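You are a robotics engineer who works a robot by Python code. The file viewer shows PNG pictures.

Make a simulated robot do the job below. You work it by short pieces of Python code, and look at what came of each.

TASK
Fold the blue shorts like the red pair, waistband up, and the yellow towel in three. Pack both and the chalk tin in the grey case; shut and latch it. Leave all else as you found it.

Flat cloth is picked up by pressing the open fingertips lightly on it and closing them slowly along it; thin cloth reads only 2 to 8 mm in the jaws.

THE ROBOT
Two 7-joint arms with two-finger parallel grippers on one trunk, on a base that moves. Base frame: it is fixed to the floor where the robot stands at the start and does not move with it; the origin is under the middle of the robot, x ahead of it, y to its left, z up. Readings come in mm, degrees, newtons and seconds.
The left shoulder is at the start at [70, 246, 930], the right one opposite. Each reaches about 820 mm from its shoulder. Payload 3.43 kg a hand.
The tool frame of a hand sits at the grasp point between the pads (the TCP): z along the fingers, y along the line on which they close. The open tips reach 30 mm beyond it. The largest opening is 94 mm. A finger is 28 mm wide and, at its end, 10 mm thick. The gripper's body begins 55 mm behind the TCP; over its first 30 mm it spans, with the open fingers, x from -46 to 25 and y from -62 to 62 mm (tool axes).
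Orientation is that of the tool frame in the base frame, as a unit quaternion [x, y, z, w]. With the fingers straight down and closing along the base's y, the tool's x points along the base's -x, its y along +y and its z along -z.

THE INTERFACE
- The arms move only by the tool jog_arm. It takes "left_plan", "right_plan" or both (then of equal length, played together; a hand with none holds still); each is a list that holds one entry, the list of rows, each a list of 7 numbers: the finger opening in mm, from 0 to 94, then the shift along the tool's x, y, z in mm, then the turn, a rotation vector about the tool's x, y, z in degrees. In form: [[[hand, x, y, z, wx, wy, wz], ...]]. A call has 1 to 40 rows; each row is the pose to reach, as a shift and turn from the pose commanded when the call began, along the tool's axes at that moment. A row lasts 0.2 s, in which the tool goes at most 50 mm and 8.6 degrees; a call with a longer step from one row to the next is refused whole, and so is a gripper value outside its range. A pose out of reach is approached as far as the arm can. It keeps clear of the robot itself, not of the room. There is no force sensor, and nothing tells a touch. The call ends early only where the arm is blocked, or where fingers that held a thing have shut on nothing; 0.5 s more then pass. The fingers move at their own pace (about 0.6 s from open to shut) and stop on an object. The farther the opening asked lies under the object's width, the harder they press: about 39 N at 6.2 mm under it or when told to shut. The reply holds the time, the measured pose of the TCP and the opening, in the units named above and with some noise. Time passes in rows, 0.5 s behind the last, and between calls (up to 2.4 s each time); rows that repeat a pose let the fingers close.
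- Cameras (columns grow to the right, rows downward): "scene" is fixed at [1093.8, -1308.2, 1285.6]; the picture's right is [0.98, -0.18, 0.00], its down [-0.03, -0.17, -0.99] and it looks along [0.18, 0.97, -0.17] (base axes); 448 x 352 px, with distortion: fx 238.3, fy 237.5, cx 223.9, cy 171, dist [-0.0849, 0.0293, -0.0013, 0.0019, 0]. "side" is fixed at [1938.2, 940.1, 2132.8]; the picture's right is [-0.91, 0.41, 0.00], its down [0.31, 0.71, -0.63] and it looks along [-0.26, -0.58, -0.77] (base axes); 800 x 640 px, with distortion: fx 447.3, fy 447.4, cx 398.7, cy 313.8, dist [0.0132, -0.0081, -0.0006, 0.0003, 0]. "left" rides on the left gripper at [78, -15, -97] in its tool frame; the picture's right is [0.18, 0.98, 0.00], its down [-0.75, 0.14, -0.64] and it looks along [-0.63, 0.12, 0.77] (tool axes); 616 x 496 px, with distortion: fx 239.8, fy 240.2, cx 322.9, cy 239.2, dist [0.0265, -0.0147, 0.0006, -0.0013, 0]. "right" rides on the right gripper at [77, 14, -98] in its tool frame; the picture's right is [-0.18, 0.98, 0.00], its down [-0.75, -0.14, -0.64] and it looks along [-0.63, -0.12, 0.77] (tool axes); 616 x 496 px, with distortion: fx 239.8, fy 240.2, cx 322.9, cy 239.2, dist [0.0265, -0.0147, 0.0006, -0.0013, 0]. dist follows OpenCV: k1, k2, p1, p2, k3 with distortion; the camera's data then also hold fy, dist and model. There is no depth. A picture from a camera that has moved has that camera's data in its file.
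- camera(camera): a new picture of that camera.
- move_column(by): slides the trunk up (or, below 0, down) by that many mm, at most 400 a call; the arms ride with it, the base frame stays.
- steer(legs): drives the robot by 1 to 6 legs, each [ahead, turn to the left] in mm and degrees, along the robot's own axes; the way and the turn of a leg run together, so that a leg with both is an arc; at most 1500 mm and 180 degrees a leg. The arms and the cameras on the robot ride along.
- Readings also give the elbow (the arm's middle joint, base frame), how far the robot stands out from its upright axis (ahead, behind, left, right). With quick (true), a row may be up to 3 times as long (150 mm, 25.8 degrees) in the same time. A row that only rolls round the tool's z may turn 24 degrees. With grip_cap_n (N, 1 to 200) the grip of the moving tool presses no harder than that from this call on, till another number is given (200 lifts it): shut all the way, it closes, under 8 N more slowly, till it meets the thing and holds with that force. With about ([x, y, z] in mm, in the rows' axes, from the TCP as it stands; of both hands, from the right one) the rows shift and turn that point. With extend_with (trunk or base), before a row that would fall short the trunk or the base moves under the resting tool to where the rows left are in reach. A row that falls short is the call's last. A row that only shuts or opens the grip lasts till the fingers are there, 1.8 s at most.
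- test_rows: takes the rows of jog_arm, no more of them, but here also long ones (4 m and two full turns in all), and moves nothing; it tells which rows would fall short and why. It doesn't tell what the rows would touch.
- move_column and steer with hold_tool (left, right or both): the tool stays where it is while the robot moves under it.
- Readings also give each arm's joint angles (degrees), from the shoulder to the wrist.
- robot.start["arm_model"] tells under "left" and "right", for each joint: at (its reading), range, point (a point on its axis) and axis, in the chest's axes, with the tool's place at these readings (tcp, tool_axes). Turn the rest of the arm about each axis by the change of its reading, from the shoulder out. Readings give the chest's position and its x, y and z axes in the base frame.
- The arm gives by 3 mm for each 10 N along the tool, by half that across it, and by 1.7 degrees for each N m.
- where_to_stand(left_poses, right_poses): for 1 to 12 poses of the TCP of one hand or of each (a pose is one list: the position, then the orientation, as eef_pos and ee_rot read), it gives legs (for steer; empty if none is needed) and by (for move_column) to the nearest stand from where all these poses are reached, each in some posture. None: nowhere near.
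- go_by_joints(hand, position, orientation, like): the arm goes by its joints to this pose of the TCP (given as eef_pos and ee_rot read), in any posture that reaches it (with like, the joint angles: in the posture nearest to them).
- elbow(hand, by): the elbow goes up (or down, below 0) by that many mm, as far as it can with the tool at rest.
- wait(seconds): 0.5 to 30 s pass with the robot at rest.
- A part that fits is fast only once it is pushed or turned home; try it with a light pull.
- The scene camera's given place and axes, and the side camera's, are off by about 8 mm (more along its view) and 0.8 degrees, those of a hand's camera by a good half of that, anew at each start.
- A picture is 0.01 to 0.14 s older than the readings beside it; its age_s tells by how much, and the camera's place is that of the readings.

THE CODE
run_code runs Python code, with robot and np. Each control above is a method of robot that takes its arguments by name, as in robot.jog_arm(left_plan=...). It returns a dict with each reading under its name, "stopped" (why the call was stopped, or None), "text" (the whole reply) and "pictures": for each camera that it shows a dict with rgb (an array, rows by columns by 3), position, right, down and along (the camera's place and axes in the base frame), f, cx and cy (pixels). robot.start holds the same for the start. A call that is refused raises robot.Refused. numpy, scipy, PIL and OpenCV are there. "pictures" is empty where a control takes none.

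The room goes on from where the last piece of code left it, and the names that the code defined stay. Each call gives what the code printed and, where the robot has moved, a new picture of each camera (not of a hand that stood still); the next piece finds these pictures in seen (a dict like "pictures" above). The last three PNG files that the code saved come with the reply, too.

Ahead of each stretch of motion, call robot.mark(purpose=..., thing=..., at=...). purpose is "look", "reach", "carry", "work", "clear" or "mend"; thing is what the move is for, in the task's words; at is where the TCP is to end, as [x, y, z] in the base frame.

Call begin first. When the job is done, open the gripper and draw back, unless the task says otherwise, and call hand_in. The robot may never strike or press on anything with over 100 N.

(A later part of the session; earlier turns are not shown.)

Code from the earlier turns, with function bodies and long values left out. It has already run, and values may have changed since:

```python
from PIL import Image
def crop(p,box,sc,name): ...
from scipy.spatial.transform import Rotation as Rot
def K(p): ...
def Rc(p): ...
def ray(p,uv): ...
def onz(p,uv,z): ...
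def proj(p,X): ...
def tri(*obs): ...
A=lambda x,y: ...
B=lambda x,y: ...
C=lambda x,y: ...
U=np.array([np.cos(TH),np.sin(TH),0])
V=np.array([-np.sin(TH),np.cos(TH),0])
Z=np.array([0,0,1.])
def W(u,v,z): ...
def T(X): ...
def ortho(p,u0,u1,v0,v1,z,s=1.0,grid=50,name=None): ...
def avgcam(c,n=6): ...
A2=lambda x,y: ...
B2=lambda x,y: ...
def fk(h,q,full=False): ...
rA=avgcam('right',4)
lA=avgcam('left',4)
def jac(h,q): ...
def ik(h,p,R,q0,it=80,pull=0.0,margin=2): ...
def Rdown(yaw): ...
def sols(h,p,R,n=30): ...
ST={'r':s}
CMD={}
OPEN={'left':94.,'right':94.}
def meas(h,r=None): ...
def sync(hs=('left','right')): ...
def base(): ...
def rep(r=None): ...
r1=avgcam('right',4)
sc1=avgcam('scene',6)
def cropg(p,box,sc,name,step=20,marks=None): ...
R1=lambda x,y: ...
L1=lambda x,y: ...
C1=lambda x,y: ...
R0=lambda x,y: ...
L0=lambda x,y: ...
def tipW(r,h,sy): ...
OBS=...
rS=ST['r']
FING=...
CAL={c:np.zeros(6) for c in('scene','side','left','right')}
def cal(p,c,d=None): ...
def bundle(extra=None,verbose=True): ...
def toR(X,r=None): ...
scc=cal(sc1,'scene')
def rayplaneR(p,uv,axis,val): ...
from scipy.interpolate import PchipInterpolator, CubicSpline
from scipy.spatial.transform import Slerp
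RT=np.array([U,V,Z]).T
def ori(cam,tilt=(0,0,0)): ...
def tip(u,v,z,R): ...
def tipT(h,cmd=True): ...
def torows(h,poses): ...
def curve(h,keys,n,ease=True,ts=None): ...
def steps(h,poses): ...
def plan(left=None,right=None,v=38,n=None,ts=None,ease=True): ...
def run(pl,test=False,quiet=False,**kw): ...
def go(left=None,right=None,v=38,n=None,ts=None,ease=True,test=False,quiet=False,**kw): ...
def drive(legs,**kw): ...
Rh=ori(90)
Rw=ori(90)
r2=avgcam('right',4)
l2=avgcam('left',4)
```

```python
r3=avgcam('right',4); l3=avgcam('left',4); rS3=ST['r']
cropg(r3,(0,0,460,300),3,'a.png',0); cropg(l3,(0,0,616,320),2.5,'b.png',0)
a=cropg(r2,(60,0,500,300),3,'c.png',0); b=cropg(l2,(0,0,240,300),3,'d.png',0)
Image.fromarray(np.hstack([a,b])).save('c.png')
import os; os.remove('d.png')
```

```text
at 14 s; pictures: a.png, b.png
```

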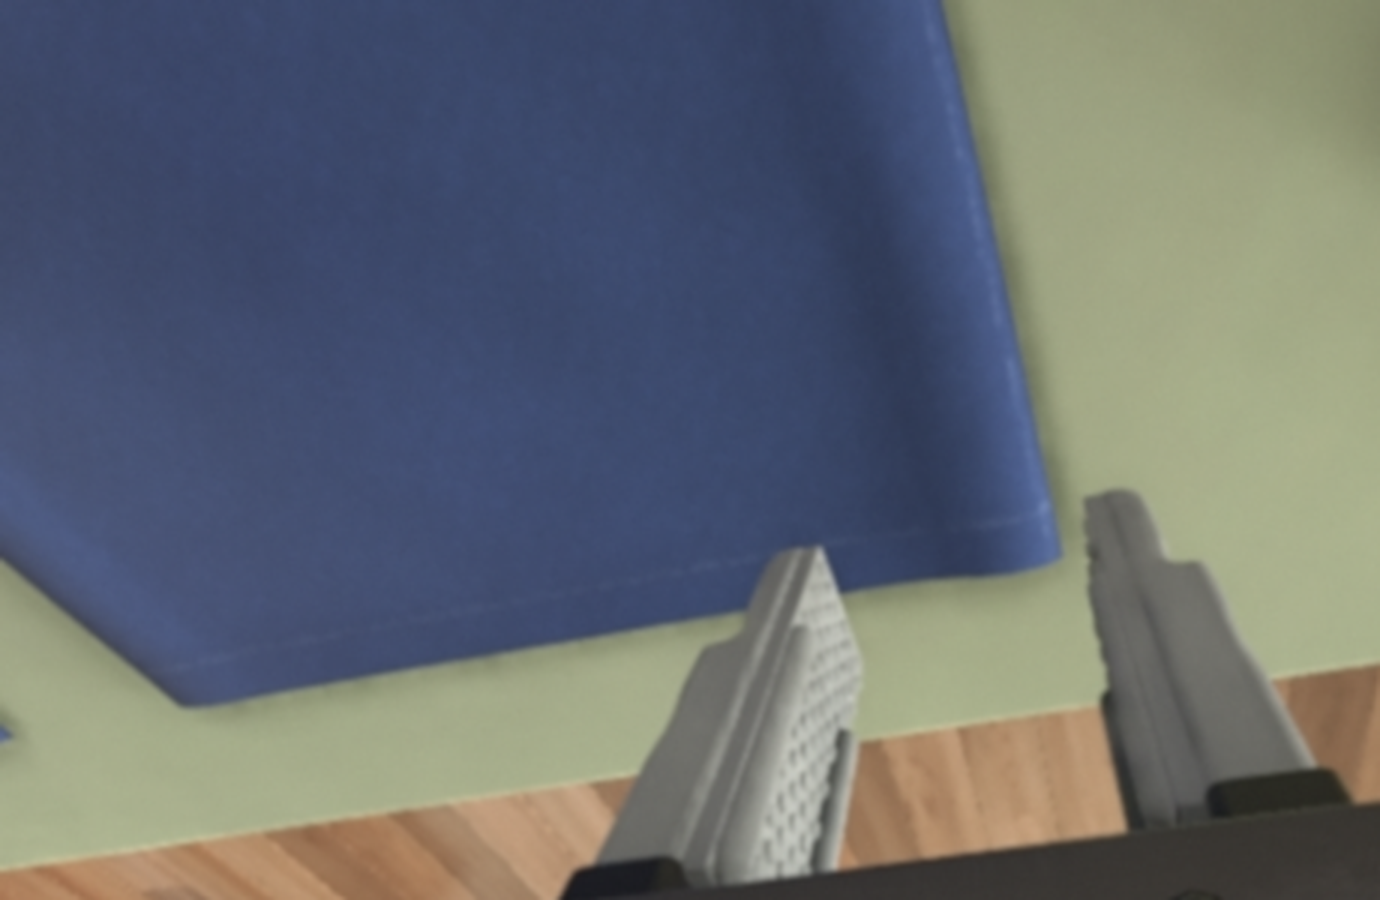

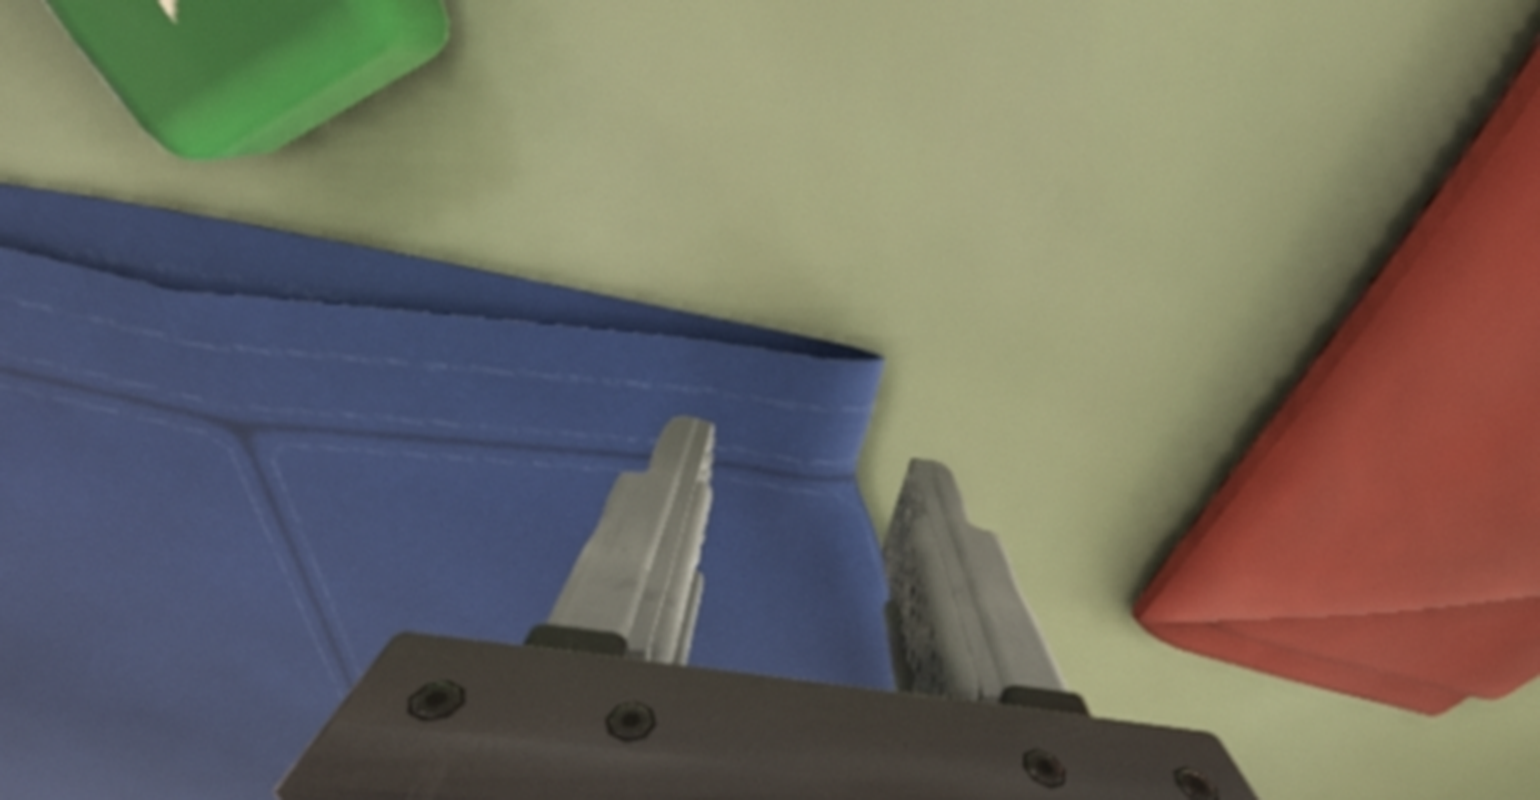

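```python
S=lambda k,x0=0,y0=0:(lambda x,y:(x0+x/k-0.5,y0+y/k-0.5))
f3=S(3); f25=S(2.5)
OBS+=[('right',r3,'hemRo',f3(1061,555),2),('right',r3,'hemRi',f3(185,707),1.5),('right',r3,'hemLi',f3(12,738),1),
('left',l3,'wR',f25(885,357),1.5),('left',l3,'wRs',f25(857,474),2),('left',l3,'yoke',f25(246,433),.8),('left',l3,'red3',f25(1134,612),2),
('right',r2,'hemRi',(105,68.5),1.2),('right',r2,'hemRo',(173,208),1.2),('right',r2,'crotch',(207,35),1.2),('right',r2,'yoke',(354,28),1.2),('right',r2,'wR',(377,153),1.2),
('left',l2,'yoke',(79,41),1.2),('left',l2,'wR',(141,179),1.2)]
FING_old=FING; FING=[]
XP,ZT=bundle()
def fingxyz(c,p,r,uv,zt=30):
    tp,tR=meas(c,r); o,d=ray(cal(p,c),uv); o=tR.T@(o-tp); d=tR.T@d; return o+d*(zt-o[2])/d[2]
print([fingxyz('right',r3,rS3,f3(*u)) for u in[(1085,498),(820,547),(862,675)]])
print([fingxyz('left',l3,rS3,f25(*u)) for u in[(714,423),(912,460),(884,565)]])
print([fingxyz('right',r1,rS,R1(*u)) for u in[(1103,472),(1100,610),(582,573),(635,685)]])
a=ortho(cal(r3,'right'),560,780,-20,200,785,3,20); b=ortho(cal(l3,'left'),450,670,400,620,785,3,20)
Image.fromarray(np.hstack([a,b])).save('a.png')
```

```text
Traceback (most recent call last):
  File "code15", line 9, in <module>
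    XP,ZT=bundle()
          ~~~~~~^^
  File "code10", line 50, in bundle
    print('cost',f.cost,'n',len(f.fun),'w,zt',x[-2:],'sd zt',np.sqrt(np.linalg.inv(f.jac.T@f.jac)[-1,-1]))
                                                                     ~~~~~~~~~~~~~^^^^^^^^^^^^^^^
numpy.linalg.LinAlgError: Singular matrix
at 14 s; pictures: none, as the robot has not moved
```

```python
_inv=np.linalg.inv
import inspect
FING=[('right',r3,meas('right',rS3),[])]
XP,ZT=bundle(verbose=False)
print(ZT,{c:(CAL[c][:3].round(1),CAL[c][3:].round(2).tolist()) for c in CAL})
for n,x in XP.items(): print(n,T(x))
def fingxyz(c,p,r,uv,zt=30):
    tp,tR=meas(c,r); o,d=ray(cal(p,c),uv); o=tR.T@(o-tp); d=tR.T@d; return o+d*(zt-o[2])/d[2]
print([fingxyz('right',r3,rS3,f3(*u)) for u in[(1085,498),(820,547),(862,675)]])
print([fingxyz('left',l3,rS3,f25(*u)) for u in[(714,423),(912,460),(884,565)]])
print([fingxyz('right',r1,rS,R1(*u)) for u in[(1103,472),(1100,610),(582,573),(635,685)]])
a=ortho(cal(r3,'right'),560,780,-20,200,785,3,20); b=ortho(cal(l3,'left'),450,670,400,620,785,3,20)
Image.fromarray(np.hstack([a,b])).save('a.png')
```

```text
779.8227720337469 {'scene': (array([  2.4,  -0.8, -16.2]), [0.12, 0.11, -0.07]), 'side': (array([ -2.9,  -0.7, -15.2]), [0.15, 0.34, 0.01]), 'left': (array([-2.3,  4. , -3.4]), [0.05, -0.54, 0.06]), 'right': (array([0.6, 0.6, 5.3]), [0.32, -0.0, -0.22])}
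BLfoot [ 30.2 705.3  -0.7]
caseFL [1169.4   75.4  881.8]
caseFR [1741.3   77.6  881.8]
cfoot [-85.3 782.    0.4]
crotch [394.7 238.6 784.3]
hemLi [359.3  48.8 783.9]
hemLo [ 78.8  46.9 788.8]
hemRi [431.5  50.  784.4]
hemRo [710.5  50.5 785.9]
latchL [1286.2   -2.8  850.4]
latchR [1625.5   -3.1  849.8]
lidL [1167.6  533.4 1238.8]
lidR [1741.   533.6 1238.5]
red1 [731.7 724.4 793.8]
red2 [995.5 721.  787.5]
red3 [716.9 450.5 786.2]
stepR [688.9 229.9 785.4]
tabBL [ -9.7 757.4 779.8]
tabFL [ -2.7 -10.7 780.1]
tabFR [1795.4   -1.9  779.7]
wL [198.1 529.1 794.4]
wLs [194.8 487.  792. ]
wR [588.5 530.6 788.2]
wRs [589.9 489.8 785.3]
yoke [392.7 467.2 785.4]
[array([16.5, 25.6, 30. ]), array([ 16.3, -24.2,  30. ]), array([-14. , -24.9,  30. ])]
[array([ 15.9, -26.9,  30. ]), array([15.6, 20.9, 30. ]), array([-16.1,  22.8,  30. ])]
[array([16.1, 48.8, 30. ]), array([-12.4,  49.3,  30. ]), array([ 14.7, -49. ,  30. ]), array([-12.8, -49.2,  30. ])]
at 14 s; pictures: a.png
```

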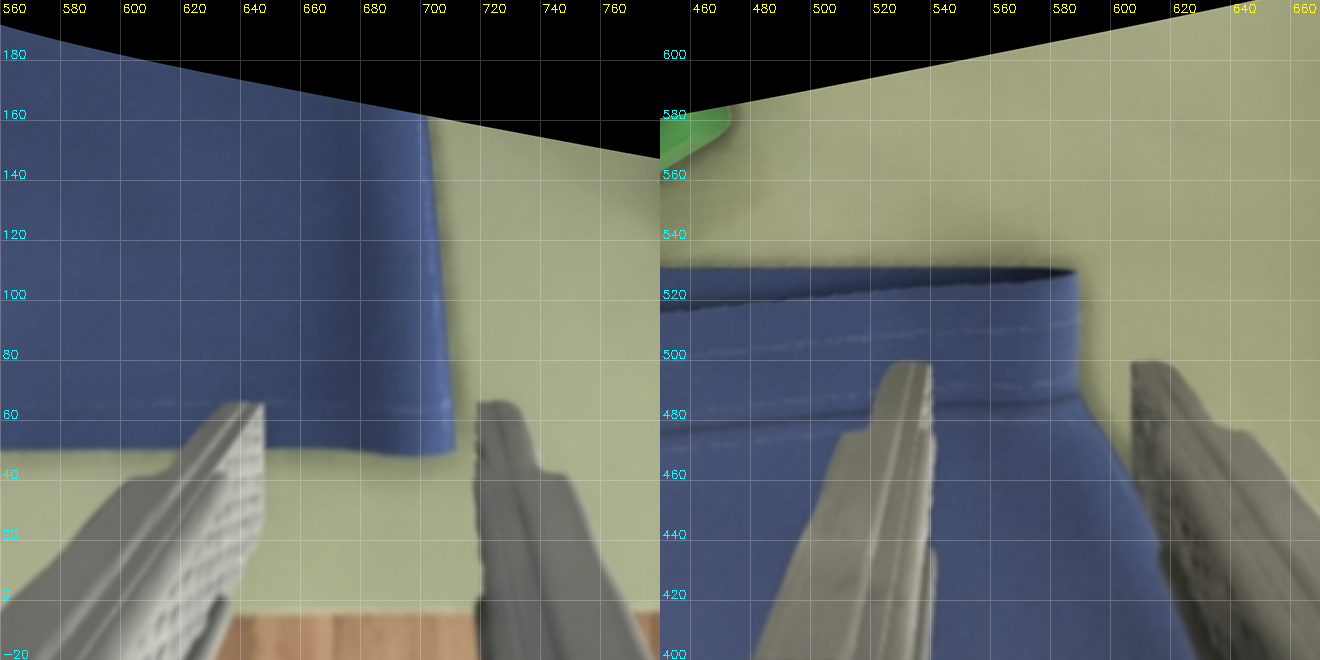

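```python
robot.mark(purpose='reach',thing='blue shorts',at=W(692,72,811).tolist())
go(left=[((572,508,795),Rw,46),((572,508,781),Rw,46)],right=[((692,72,795),Rh,46),((692,72,781),Rh,46)],n=6,ts=[1,2])
def rd():
    r=robot.camera(camera='scene'); return r
print(rd().keys())
```

```text
t 15.7 stopped None chest [ -15.2  374.4 1100.1] head 9.0
  left [572.4 508.6 813.2] err [0.4 0.6 2.2] open 45.6 q [111 -13  19  57   2 -64 -53] elb [ 297.  596. 1172.]
  right [692.5  73.1 812.5] err [0.5 1.1 1.5] open 47.2 q [  92   31   53   36   97   85 -107] elb [ 371.   54. 1092.]
dict_keys(['stopped', 'text', 'taken', 'pictures'])
at 16 s; pictures: scene, right, left, side
```

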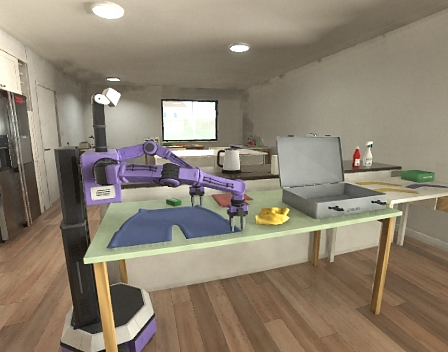

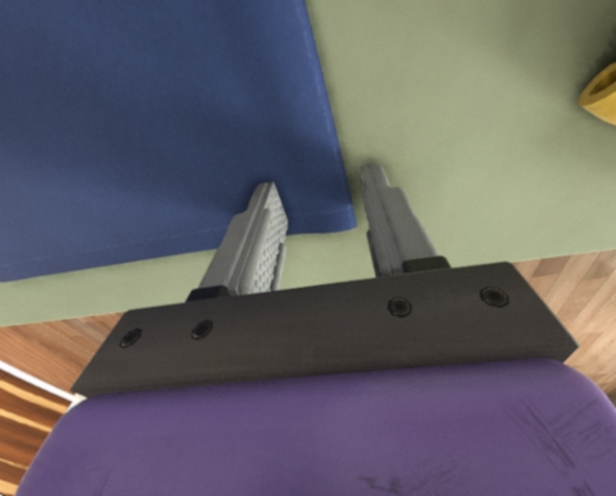

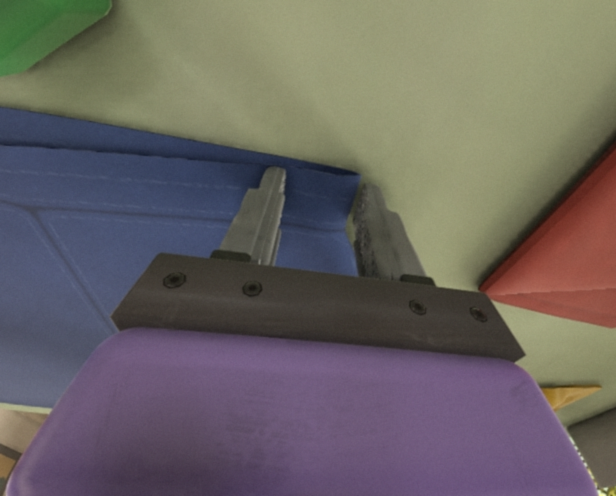

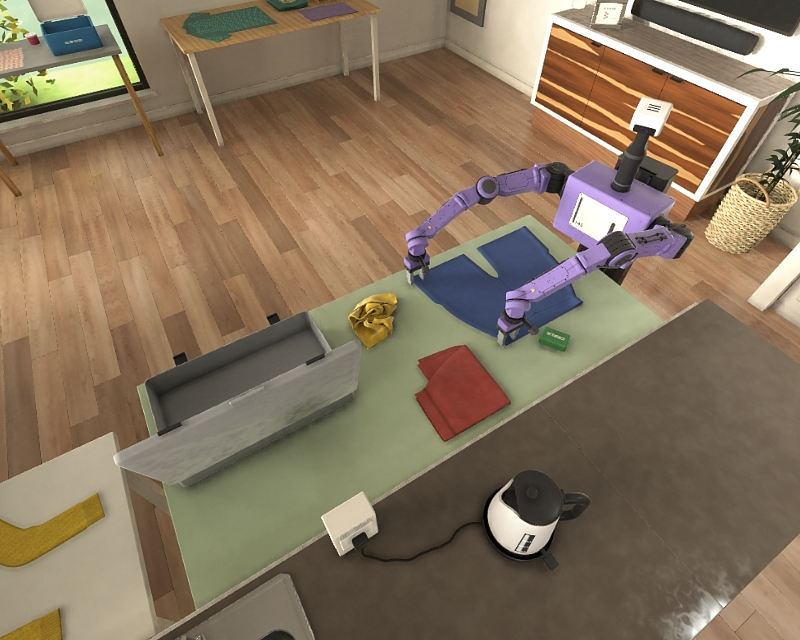

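```python
def pinch(shift,o1=12,n=6,dz=0,**kw):
    """shift: {hand:(du,dv)} hand travel while closing"""
    pl={}
    for h,d in shift.items():
        t0=tipT(h); R=CMD[h][1]; o0=OPEN[h]; rows=[]
        for i in range(1,n+1):
            f=i/(n+1); rows.append((tip(t0[0]+d[0]*f,t0[1]+d[1]*f,t0[2]+dz*f,R),R,o0+(o1-o0)*i/n))
        e=(tip(t0[0]+d[0],t0[1]+d[1],t0[2]+dz,R),R,0.)
        pl[h]=rows+[e,e]
    return run(pl,**kw)
robot.mark(purpose='work',thing='blue shorts',at=W(675,72,811).tolist())
pinch({'left':(-17,0),'right':(-17,0)},o1=14,n=6);
```

```text
t 17.5 stopped None chest [ -14.9  374.2 1099.9] head 9.0
  left [556.4 508.5 813.5] err [1.4 0.5 2.5] open 7.8 q [114 -13  19  64   0 -60 -54] elb [ 292.  599. 1189.]
  right [676.1  73.2 812.7] err [1.1 1.2 1.7] open 4.7 q [  96   37   52   48   95   82 -100] elb [ 360.   27. 1108.]
at 18 s; pictures: scene, right, left, side
```

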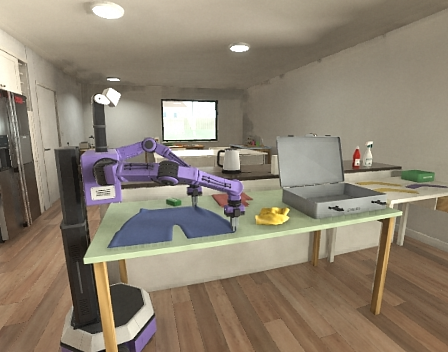

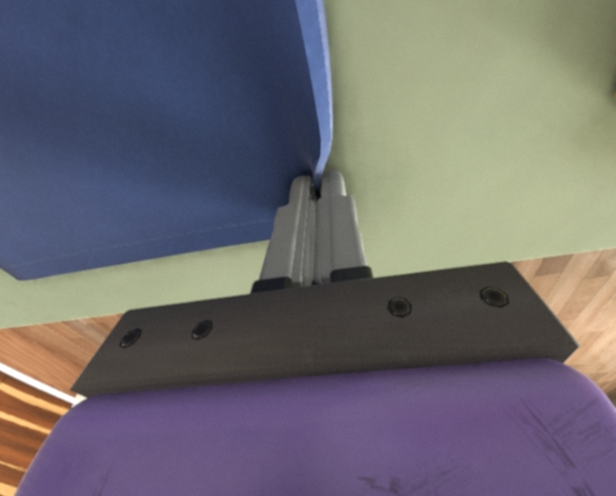

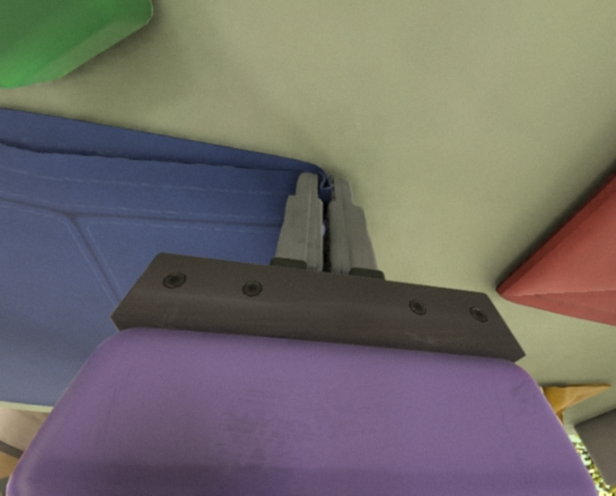

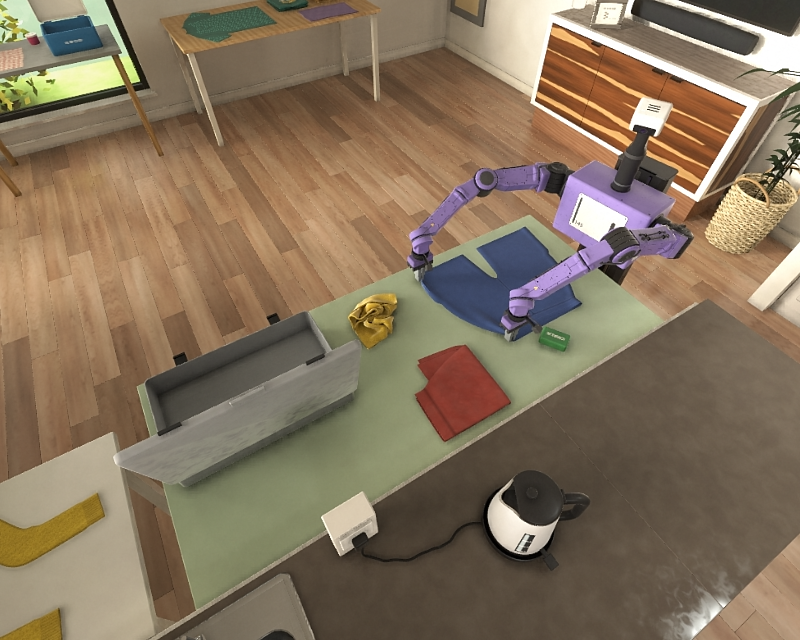

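```python
def arc(c,hd,legs):
    c=np.array(c[:2],float); a=np.radians(hd)
    for d,t in legs:
        t=np.radians(t); ch=d*np.sinc(t/2/np.pi); c=c+ch*np.array([np.cos(a+t/2),np.sin(a+t/2)]); a+=t
    return c,np.degrees(a)
def ride(p,legs):
    c,hd=base(); c2,h2=arc(c,hd,legs); a=np.radians(h2-hd); M=np.array([[np.cos(a),-np.sin(a)],[np.sin(a),np.cos(a)]])
    return np.r_[c2+M@(np.array(p[:2])-c[:2]),p[2]]
w0=np.array([553,508,783.]); h0=np.array([674,72,783.]); anch=[np.array([393.5,v,783]) for v in(528,400,240)]
def chk(w,h): return np.array([np.linalg.norm(w-a)-np.linalg.norm(w0-a) for a in anch]+[np.linalg.norm(h-a)-np.linalg.norm(h0-a) for a in anch]+[np.linalg.norm(w-h)-np.linalg.norm(w0-h0)])
w1=np.array([516,503,870.]); h1=np.array([505,79,1015.]); L=[[-250,5.3]]
for f in(0,.25,.5,.75,1):
    w=ride(w1,[[L[0][0]*f,L[0][1]*f]]); h=ride(h1,[[L[0][0]*f,L[0][1]*f]]); print(f,w,h,chk(w,h))
robot.mark(purpose='work',thing='blue shorts',at=W(505,79,1045).tolist())
pl=plan(left=[((548,507,812),Rw,0),((534,505,845),Rw,0),(w1,Rw,0)],right=[((657,73,850),Rh,0),((600,76,945),Rh,0),(h1,Rh,0)],ts=[1,2.5,4],v=32)
for (pw,Ra,_),(ph,Rb,_) in zip(pl['left'],pl['right']): print(chk(T(pw+30*Ra[:,2]),T(ph+30*Rb[:,2])))
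t=run(pl,test=True)
if 'every row' in t['text']: run(pl)
```

```text
0 [516. 503. 870.] [ 505.   79. 1015.] [ -8.4 -10.5  -9.  -17.8 -20.1 -23.4  -4.2]
0.25 [451.3 504.8 870. ] [ 450.1   80.7 1015. ] [-53.8 -44.7 -27.2 -28.3 -32.8 -39.9  -4.2]
0.5 [386.5 505.1 870. ] [ 395.1   81.1 1015. ] [-70.5 -56.  -32.8 -31.8 -37.2 -45.7  -4.2]
0.75 [321.7 503.9 870. ] [ 340.2   80.2 1015. ] [-45.4 -39.3 -24.9 -28.2 -32.9 -40.2  -4.2]
1 [257.  501.2 870. ] [ 285.2   78.  1015. ] [  3.3  -1.7  -4.6 -17.7 -20.2 -24.   -4.2]
[ 1.5  1.2  0.7  0.1  0.1  0.1 -0.5]
[ 0.3  0.1 -0.1 -1.4 -1.6 -2.  -1.1]
[-1.1 -1.4 -1.2 -3.6 -4.3 -5.4 -2.3]
[-2.3 -2.6 -2.2 -5.5 -6.6 -8.2 -3.5]
[ -3.3  -3.7  -3.1  -7.5  -8.9 -10.9  -4.7]
[ -4.1  -4.8  -4.   -9.6 -11.2 -13.7  -5.9]
[ -4.9  -5.8  -4.9 -11.4 -13.2 -15.9  -6.7]
[ -5.6  -6.8  -5.7 -13.  -14.9 -17.8  -7.1]
[ -6.3  -7.7  -6.6 -14.6 -16.7 -19.8  -7.3]
[ -7.   -8.6  -7.4 -16.2 -18.4 -21.8  -6.9]
[ -7.7  -9.6  -8.2 -17.3 -19.7 -23.   -5.8]
[ -8.2 -10.2  -8.8 -17.7 -20.1 -23.4  -4.7]
[ -8.4 -10.5  -9.  -17.8 -20.1 -23.4  -4.2]
every row is in reach
t 20.7 stopped None chest [ -14.1  374.2 1099.9] head 9.0
  left [516.5 503.2 899.7] err [ 0.5  0.2 -0.3] open 7.8 q [132 -10  24  80   3 -62 -51] elb [ 252.  606. 1269.]
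  right [ 506.    79.9 1044.7] err [ 1.   0.9 -0.3] open 2.7 q [150  65  40 102  75 113 -91] elb [ 221.  -95. 1209.]
at 21 s; pictures: scene, right, left, side
```

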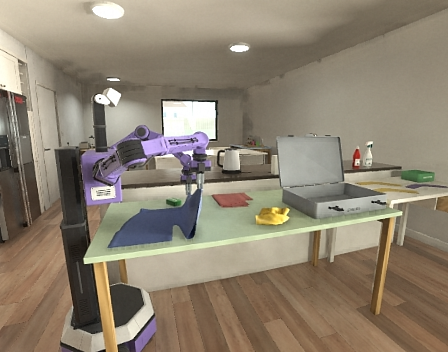

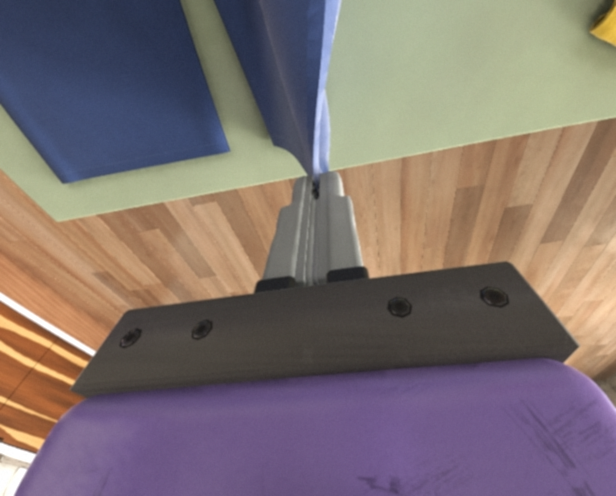

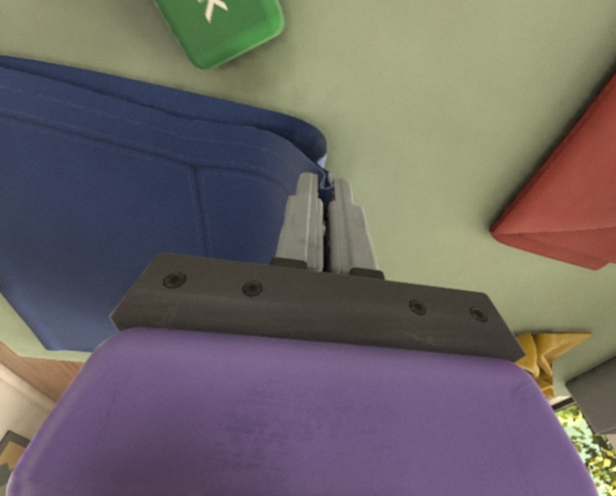

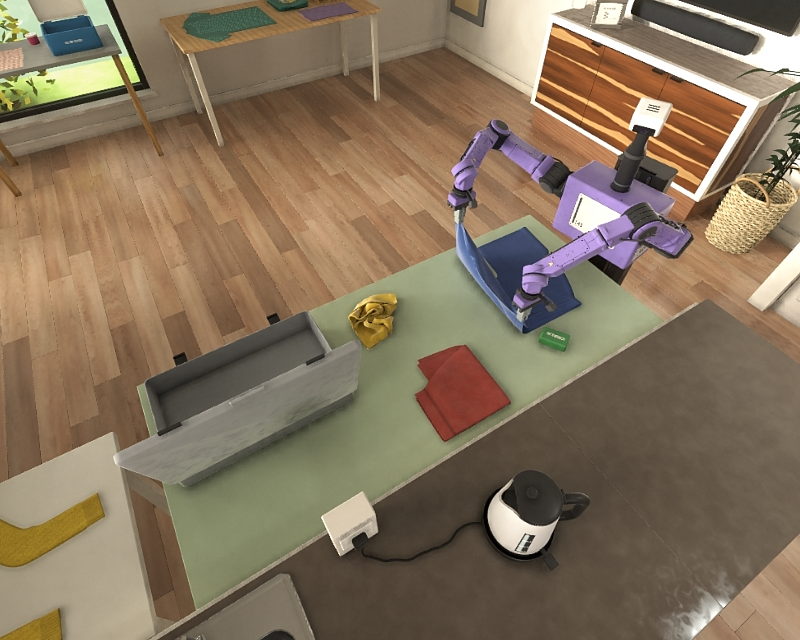

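```python
robot.mark(purpose='work',thing='blue shorts',at=W(297,78,1045).tolist())
drive([[-236,5.0]])
def top(c,u0,u1,v0,v1,z=785,s=2,grid=50,name=None,n=3):
    p=cal(avgcam(c,n),c); return ortho(p,u0,u1,v0,v1,z,s,grid,name)
top('side',0,750,-50,680,785,1.4,50,'a.png')
cropg(avgcam('scene'),(80,140,260,270),7,'b.png',0);
```

```text
t 23.8 stopped None chest [-242.9  327.6 1099.9] head 14.0
  left [274.6 502.5 900.4] err [0. 0. 0.] open 7.8 q [132 -10  24  80   3 -62 -51] elb [   3.  581. 1269.]
  right [ 301.1   79.9 1045.1] err [0. 0. 0.] open 2.7 q [150  65  40 102  75 113 -91] elb [  34. -120. 1209.]
at 24 s; pictures: scene, right, left, side, a.png, b.png
```

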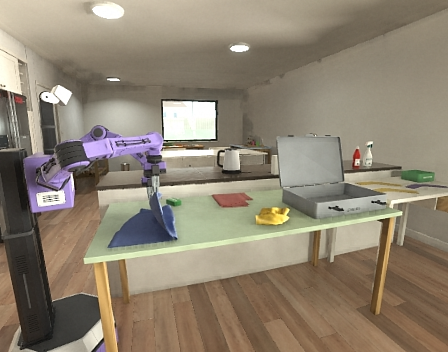

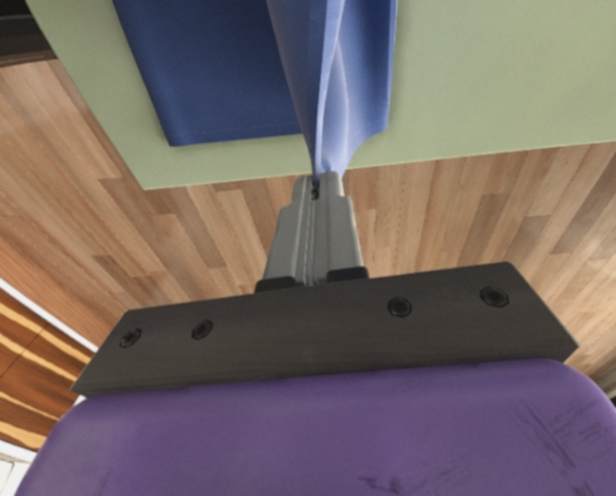

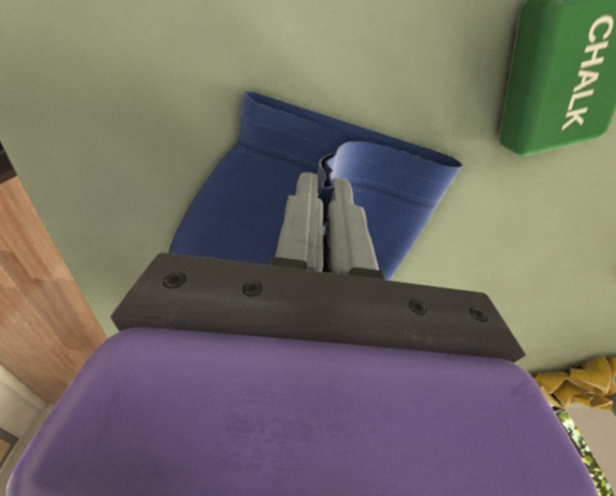

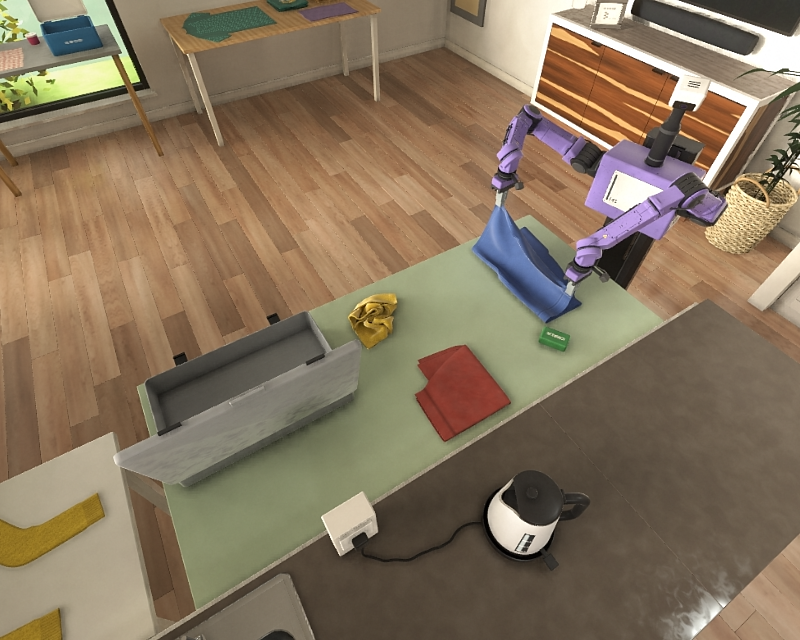

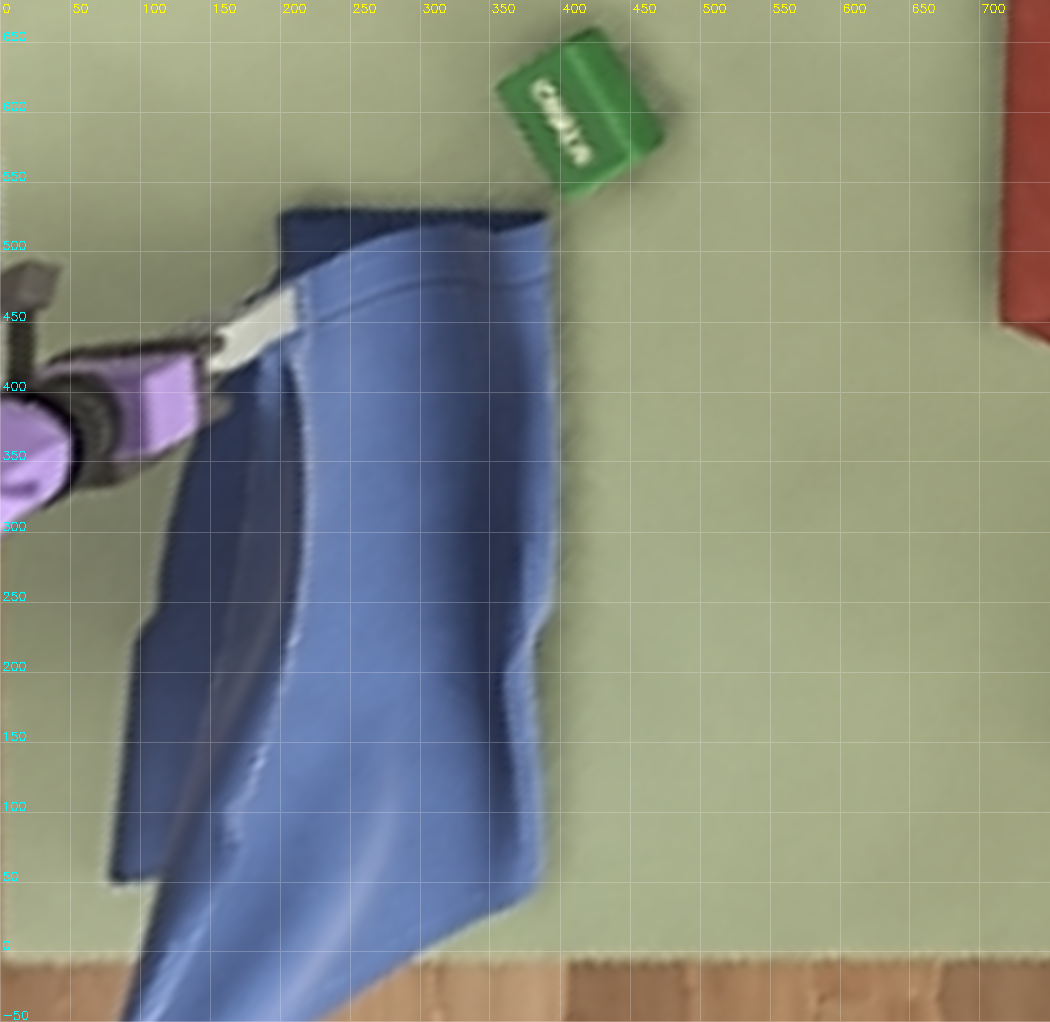

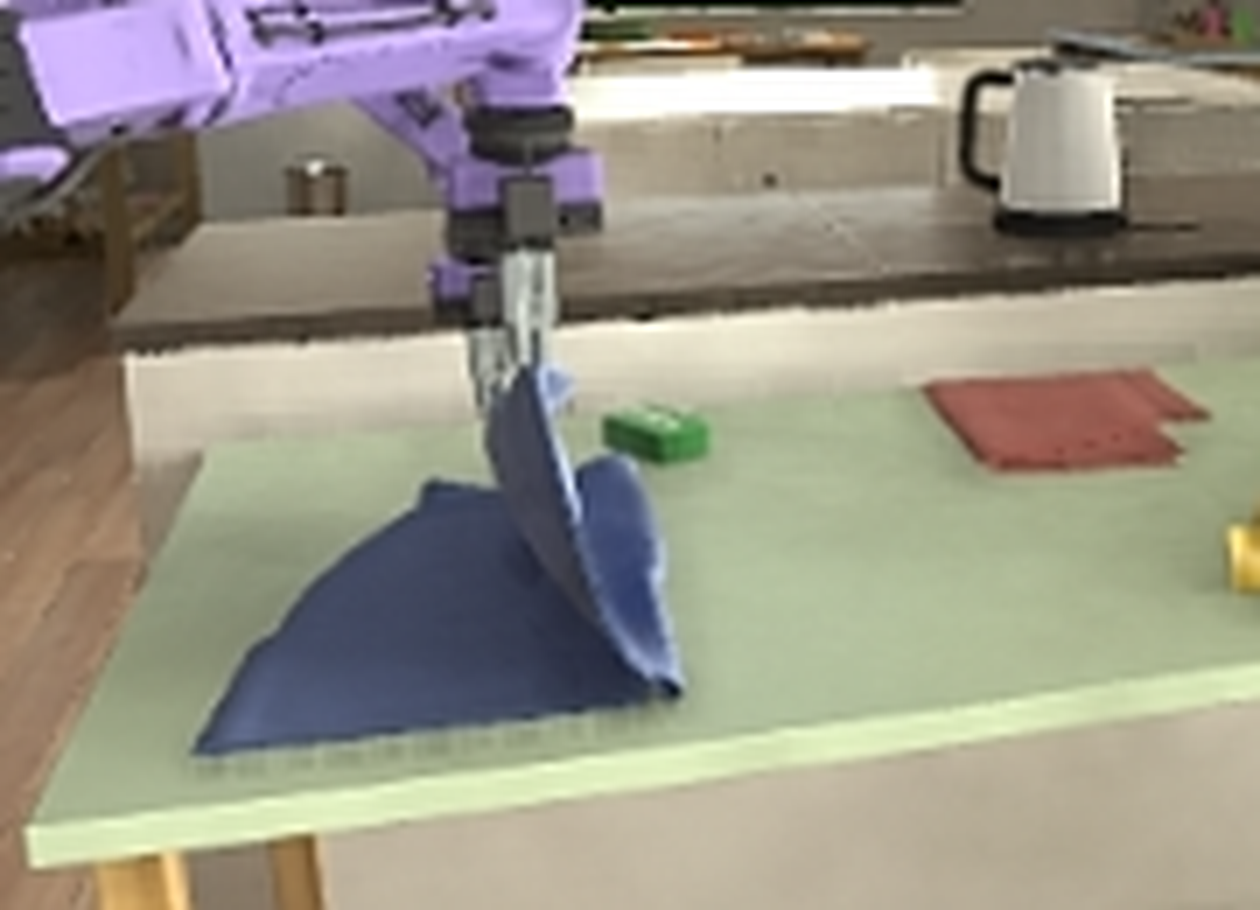

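```python
robot.mark(purpose='work',thing='blue shorts',at=W(116,73,840).tolist())
pl=plan(left=[((262,504,856),ori(93),0),((249,506,832),ori(91),0),((241,507,806),Rw,0)],right=[((215,77,968),ori(93),0),((148,74,888),ori(91),0),((118,73,810),Rh,0)],ts=[1,2,2.8],v=30)
for (pw,Ra,_),(ph,Rb,_) in zip(pl['left'],pl['right']): print(chk(T(pw+30*Ra[:,2]),T(ph+30*Rb[:,2])))
t=run(pl,test=True)
if 'every row' in t['text']:
    run(pl)
    a=top('right',20,420,-20,260,787,2,20); b=top('left',100,460,300,580,787,2,20); Image.fromarray(np.hstack([a,b])).save('a.png')
    top('side',0,500,-30,600,787,1.6,50,'b.png')
```

```text
[-10.7 -12.7 -10.5 -21.9 -25.1 -29.8  -5.3]
[-10.2 -12.1 -10.1 -21.1 -24.1 -28.7  -6.4]
[ -9.5 -11.3  -9.4 -19.7 -22.6 -27.   -7.7]
[ -9.  -10.5  -8.7 -18.1 -20.8 -24.9  -8.4]
[ -8.4  -9.8  -8.  -16.2 -18.8 -22.6  -8.5]
[ -7.9  -9.   -7.3 -14.3 -16.6 -20.1  -8.2]
[ -7.4  -8.1  -6.5 -12.2 -14.3 -17.4  -7.3]
[ -6.9  -7.4  -5.7 -10.1 -11.8 -14.5  -6.2]
[ -6.5  -6.7  -5.1  -8.2  -9.7 -12.   -5. ]
[-6.1 -6.1 -4.5 -6.4 -7.5 -9.2 -3.8]
[-5.6 -5.5 -4.  -4.4 -5.2 -6.3 -2.5]
[-5.3 -5.1 -3.7 -3.2 -3.7 -4.3 -1.6]
[-5.1 -4.9 -3.5 -2.8 -3.1 -3.7 -1.4]
right hand would fall short: row 11, 12, 13 (row 11: joint 4 at its end (1 is at the shoulder); short by 26.0 mm and 0.0 degrees; the last pose is in reach with the trunk moved by 50.0 mm; with extend_with the robot looks for a place from which the rows are in reach)
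at 24 s; pictures: scene, side
```

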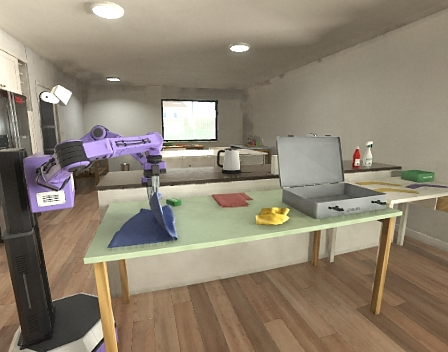

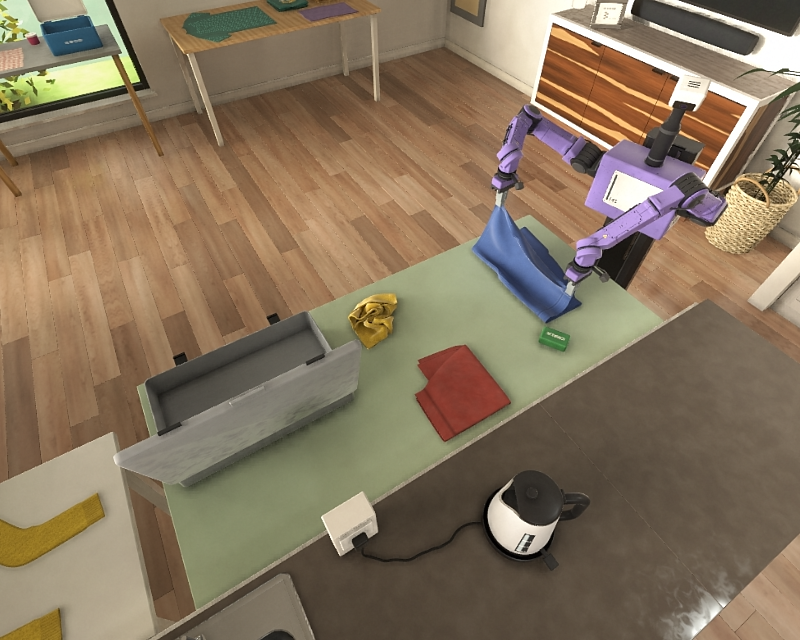

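```python
robot.mark(purpose='work',thing='blue shorts',at=W(118,73,840).tolist())
drive([[-70,-7]],hold_tool='both')
pl=plan(left=[((262,504,856),ori(93),0),((249,506,832),ori(91),0),((241,507,806),Rw,0)],right=[((215,77,968),ori(93),0),((148,74,888),ori(91),0),((118,73,810),Rh,0)],ts=[1,2,2.8],v=30)
t=run(pl,test=True)
if 'every row' in t['text']:
    run(pl)
    a=top('right',20,420,-20,260,787,2,20); b=top('left',100,460,300,580,787,2,20); Image.fromarray(np.hstack([a,b])).save('a.png')
    top('side',0,500,-30,600,787,1.6,50,'b.png')
```

```text
t 26.5 stopped None chest [-310.3  315.2 1099.9] head 6.8
  left [275.6 502.  900.1] err [0. 0. 0.] open 7.8 q [125  -4  18  68   4 -69 -52] elb [ -16.  571. 1241.]
  right [ 301.8   79.9 1044.3] err [0. 0. 0.] open 2.7 q [130  40  50  76  88 105 -98] elb [   0.  -68. 1236.]
every row is in reach
t 29.8 stopped None chest [-310.2  315.2 1099.9] head 6.8
  left [241.1 506.9 835.8] err [ 0.1 -0.1 -0.2] open 7.8 q [123  -3  17  79  -3 -54 -58] elb [ -12.  576. 1235.]
  right [118.2  73.  839.4] err [ 0.2 -0.  -0.6] open 2.7 q [127  70  37 126  66  82 -56] elb [ -75. -173. 1150.]
at 30 s; pictures: scene, right, left, side, a.png, b.png
```

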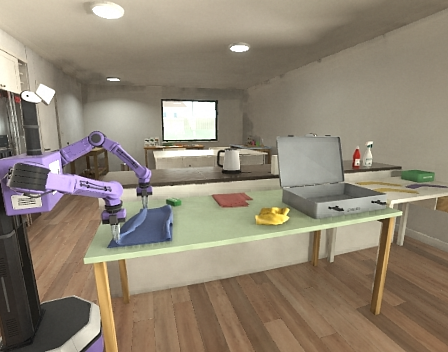

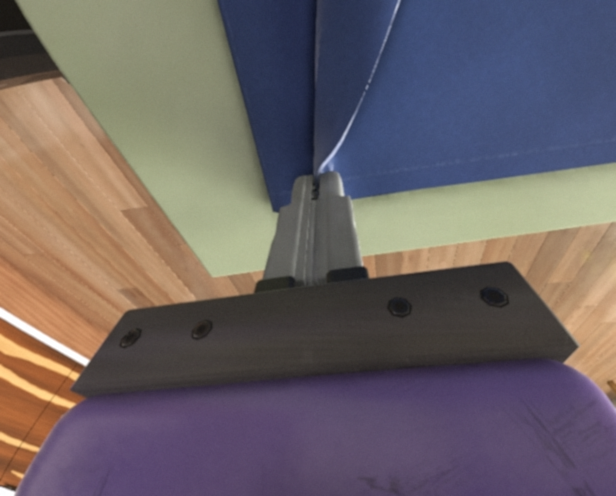

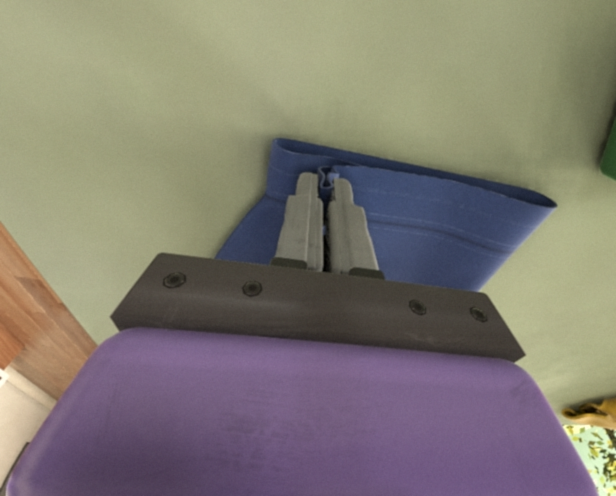

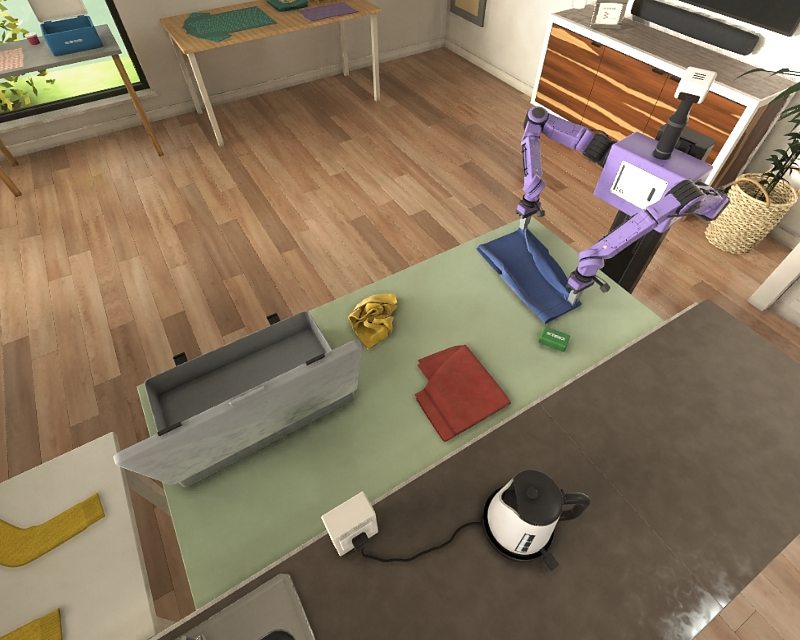

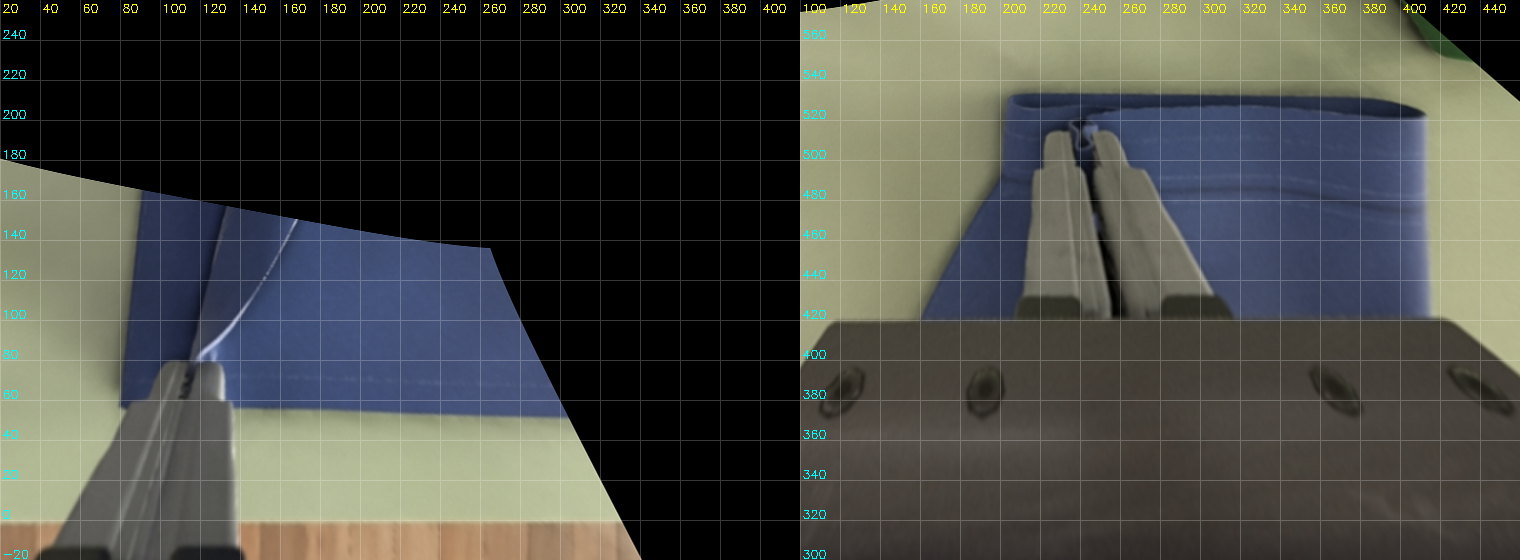

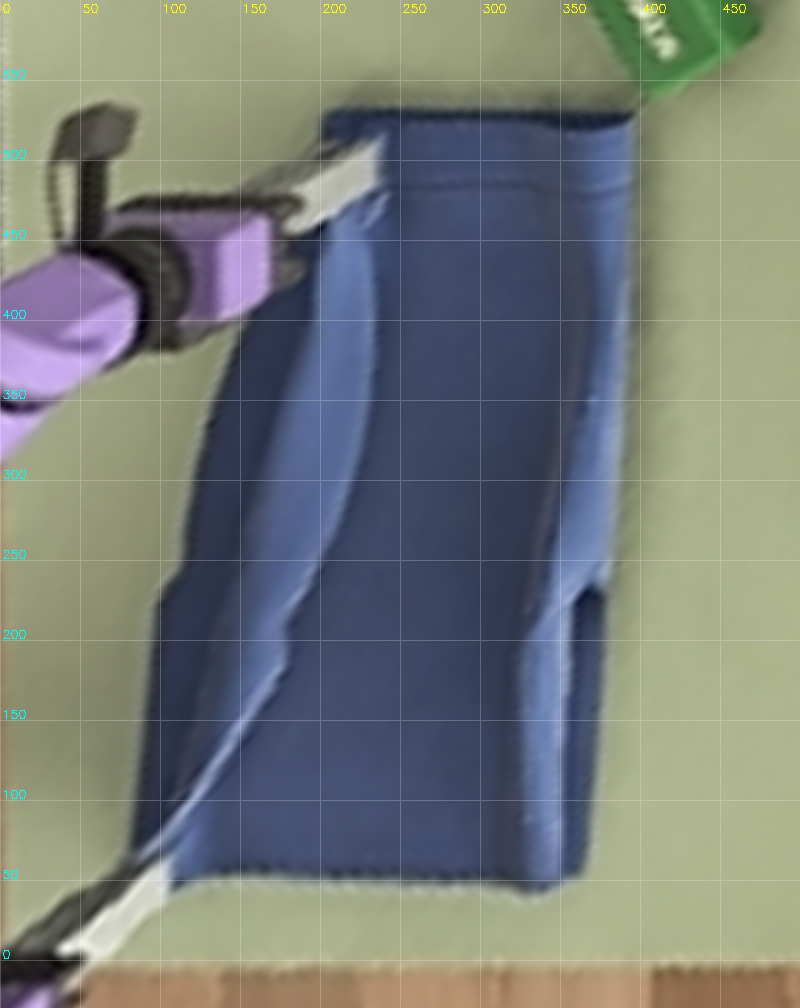

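```python
scx=avgcam('scene',8); sdx=avgcam('side',6); rx=avgcam('right',3)
cropg(scx,(95,180,195,260),12,'a.png',0); cropg(sdx,(465,200,605,335),8,'b.png',0); cropg(rx,(180,0,500,260),3.5,'c.png',0);
```

```text
at 30 s; pictures: a.png, b.png, c.png
```

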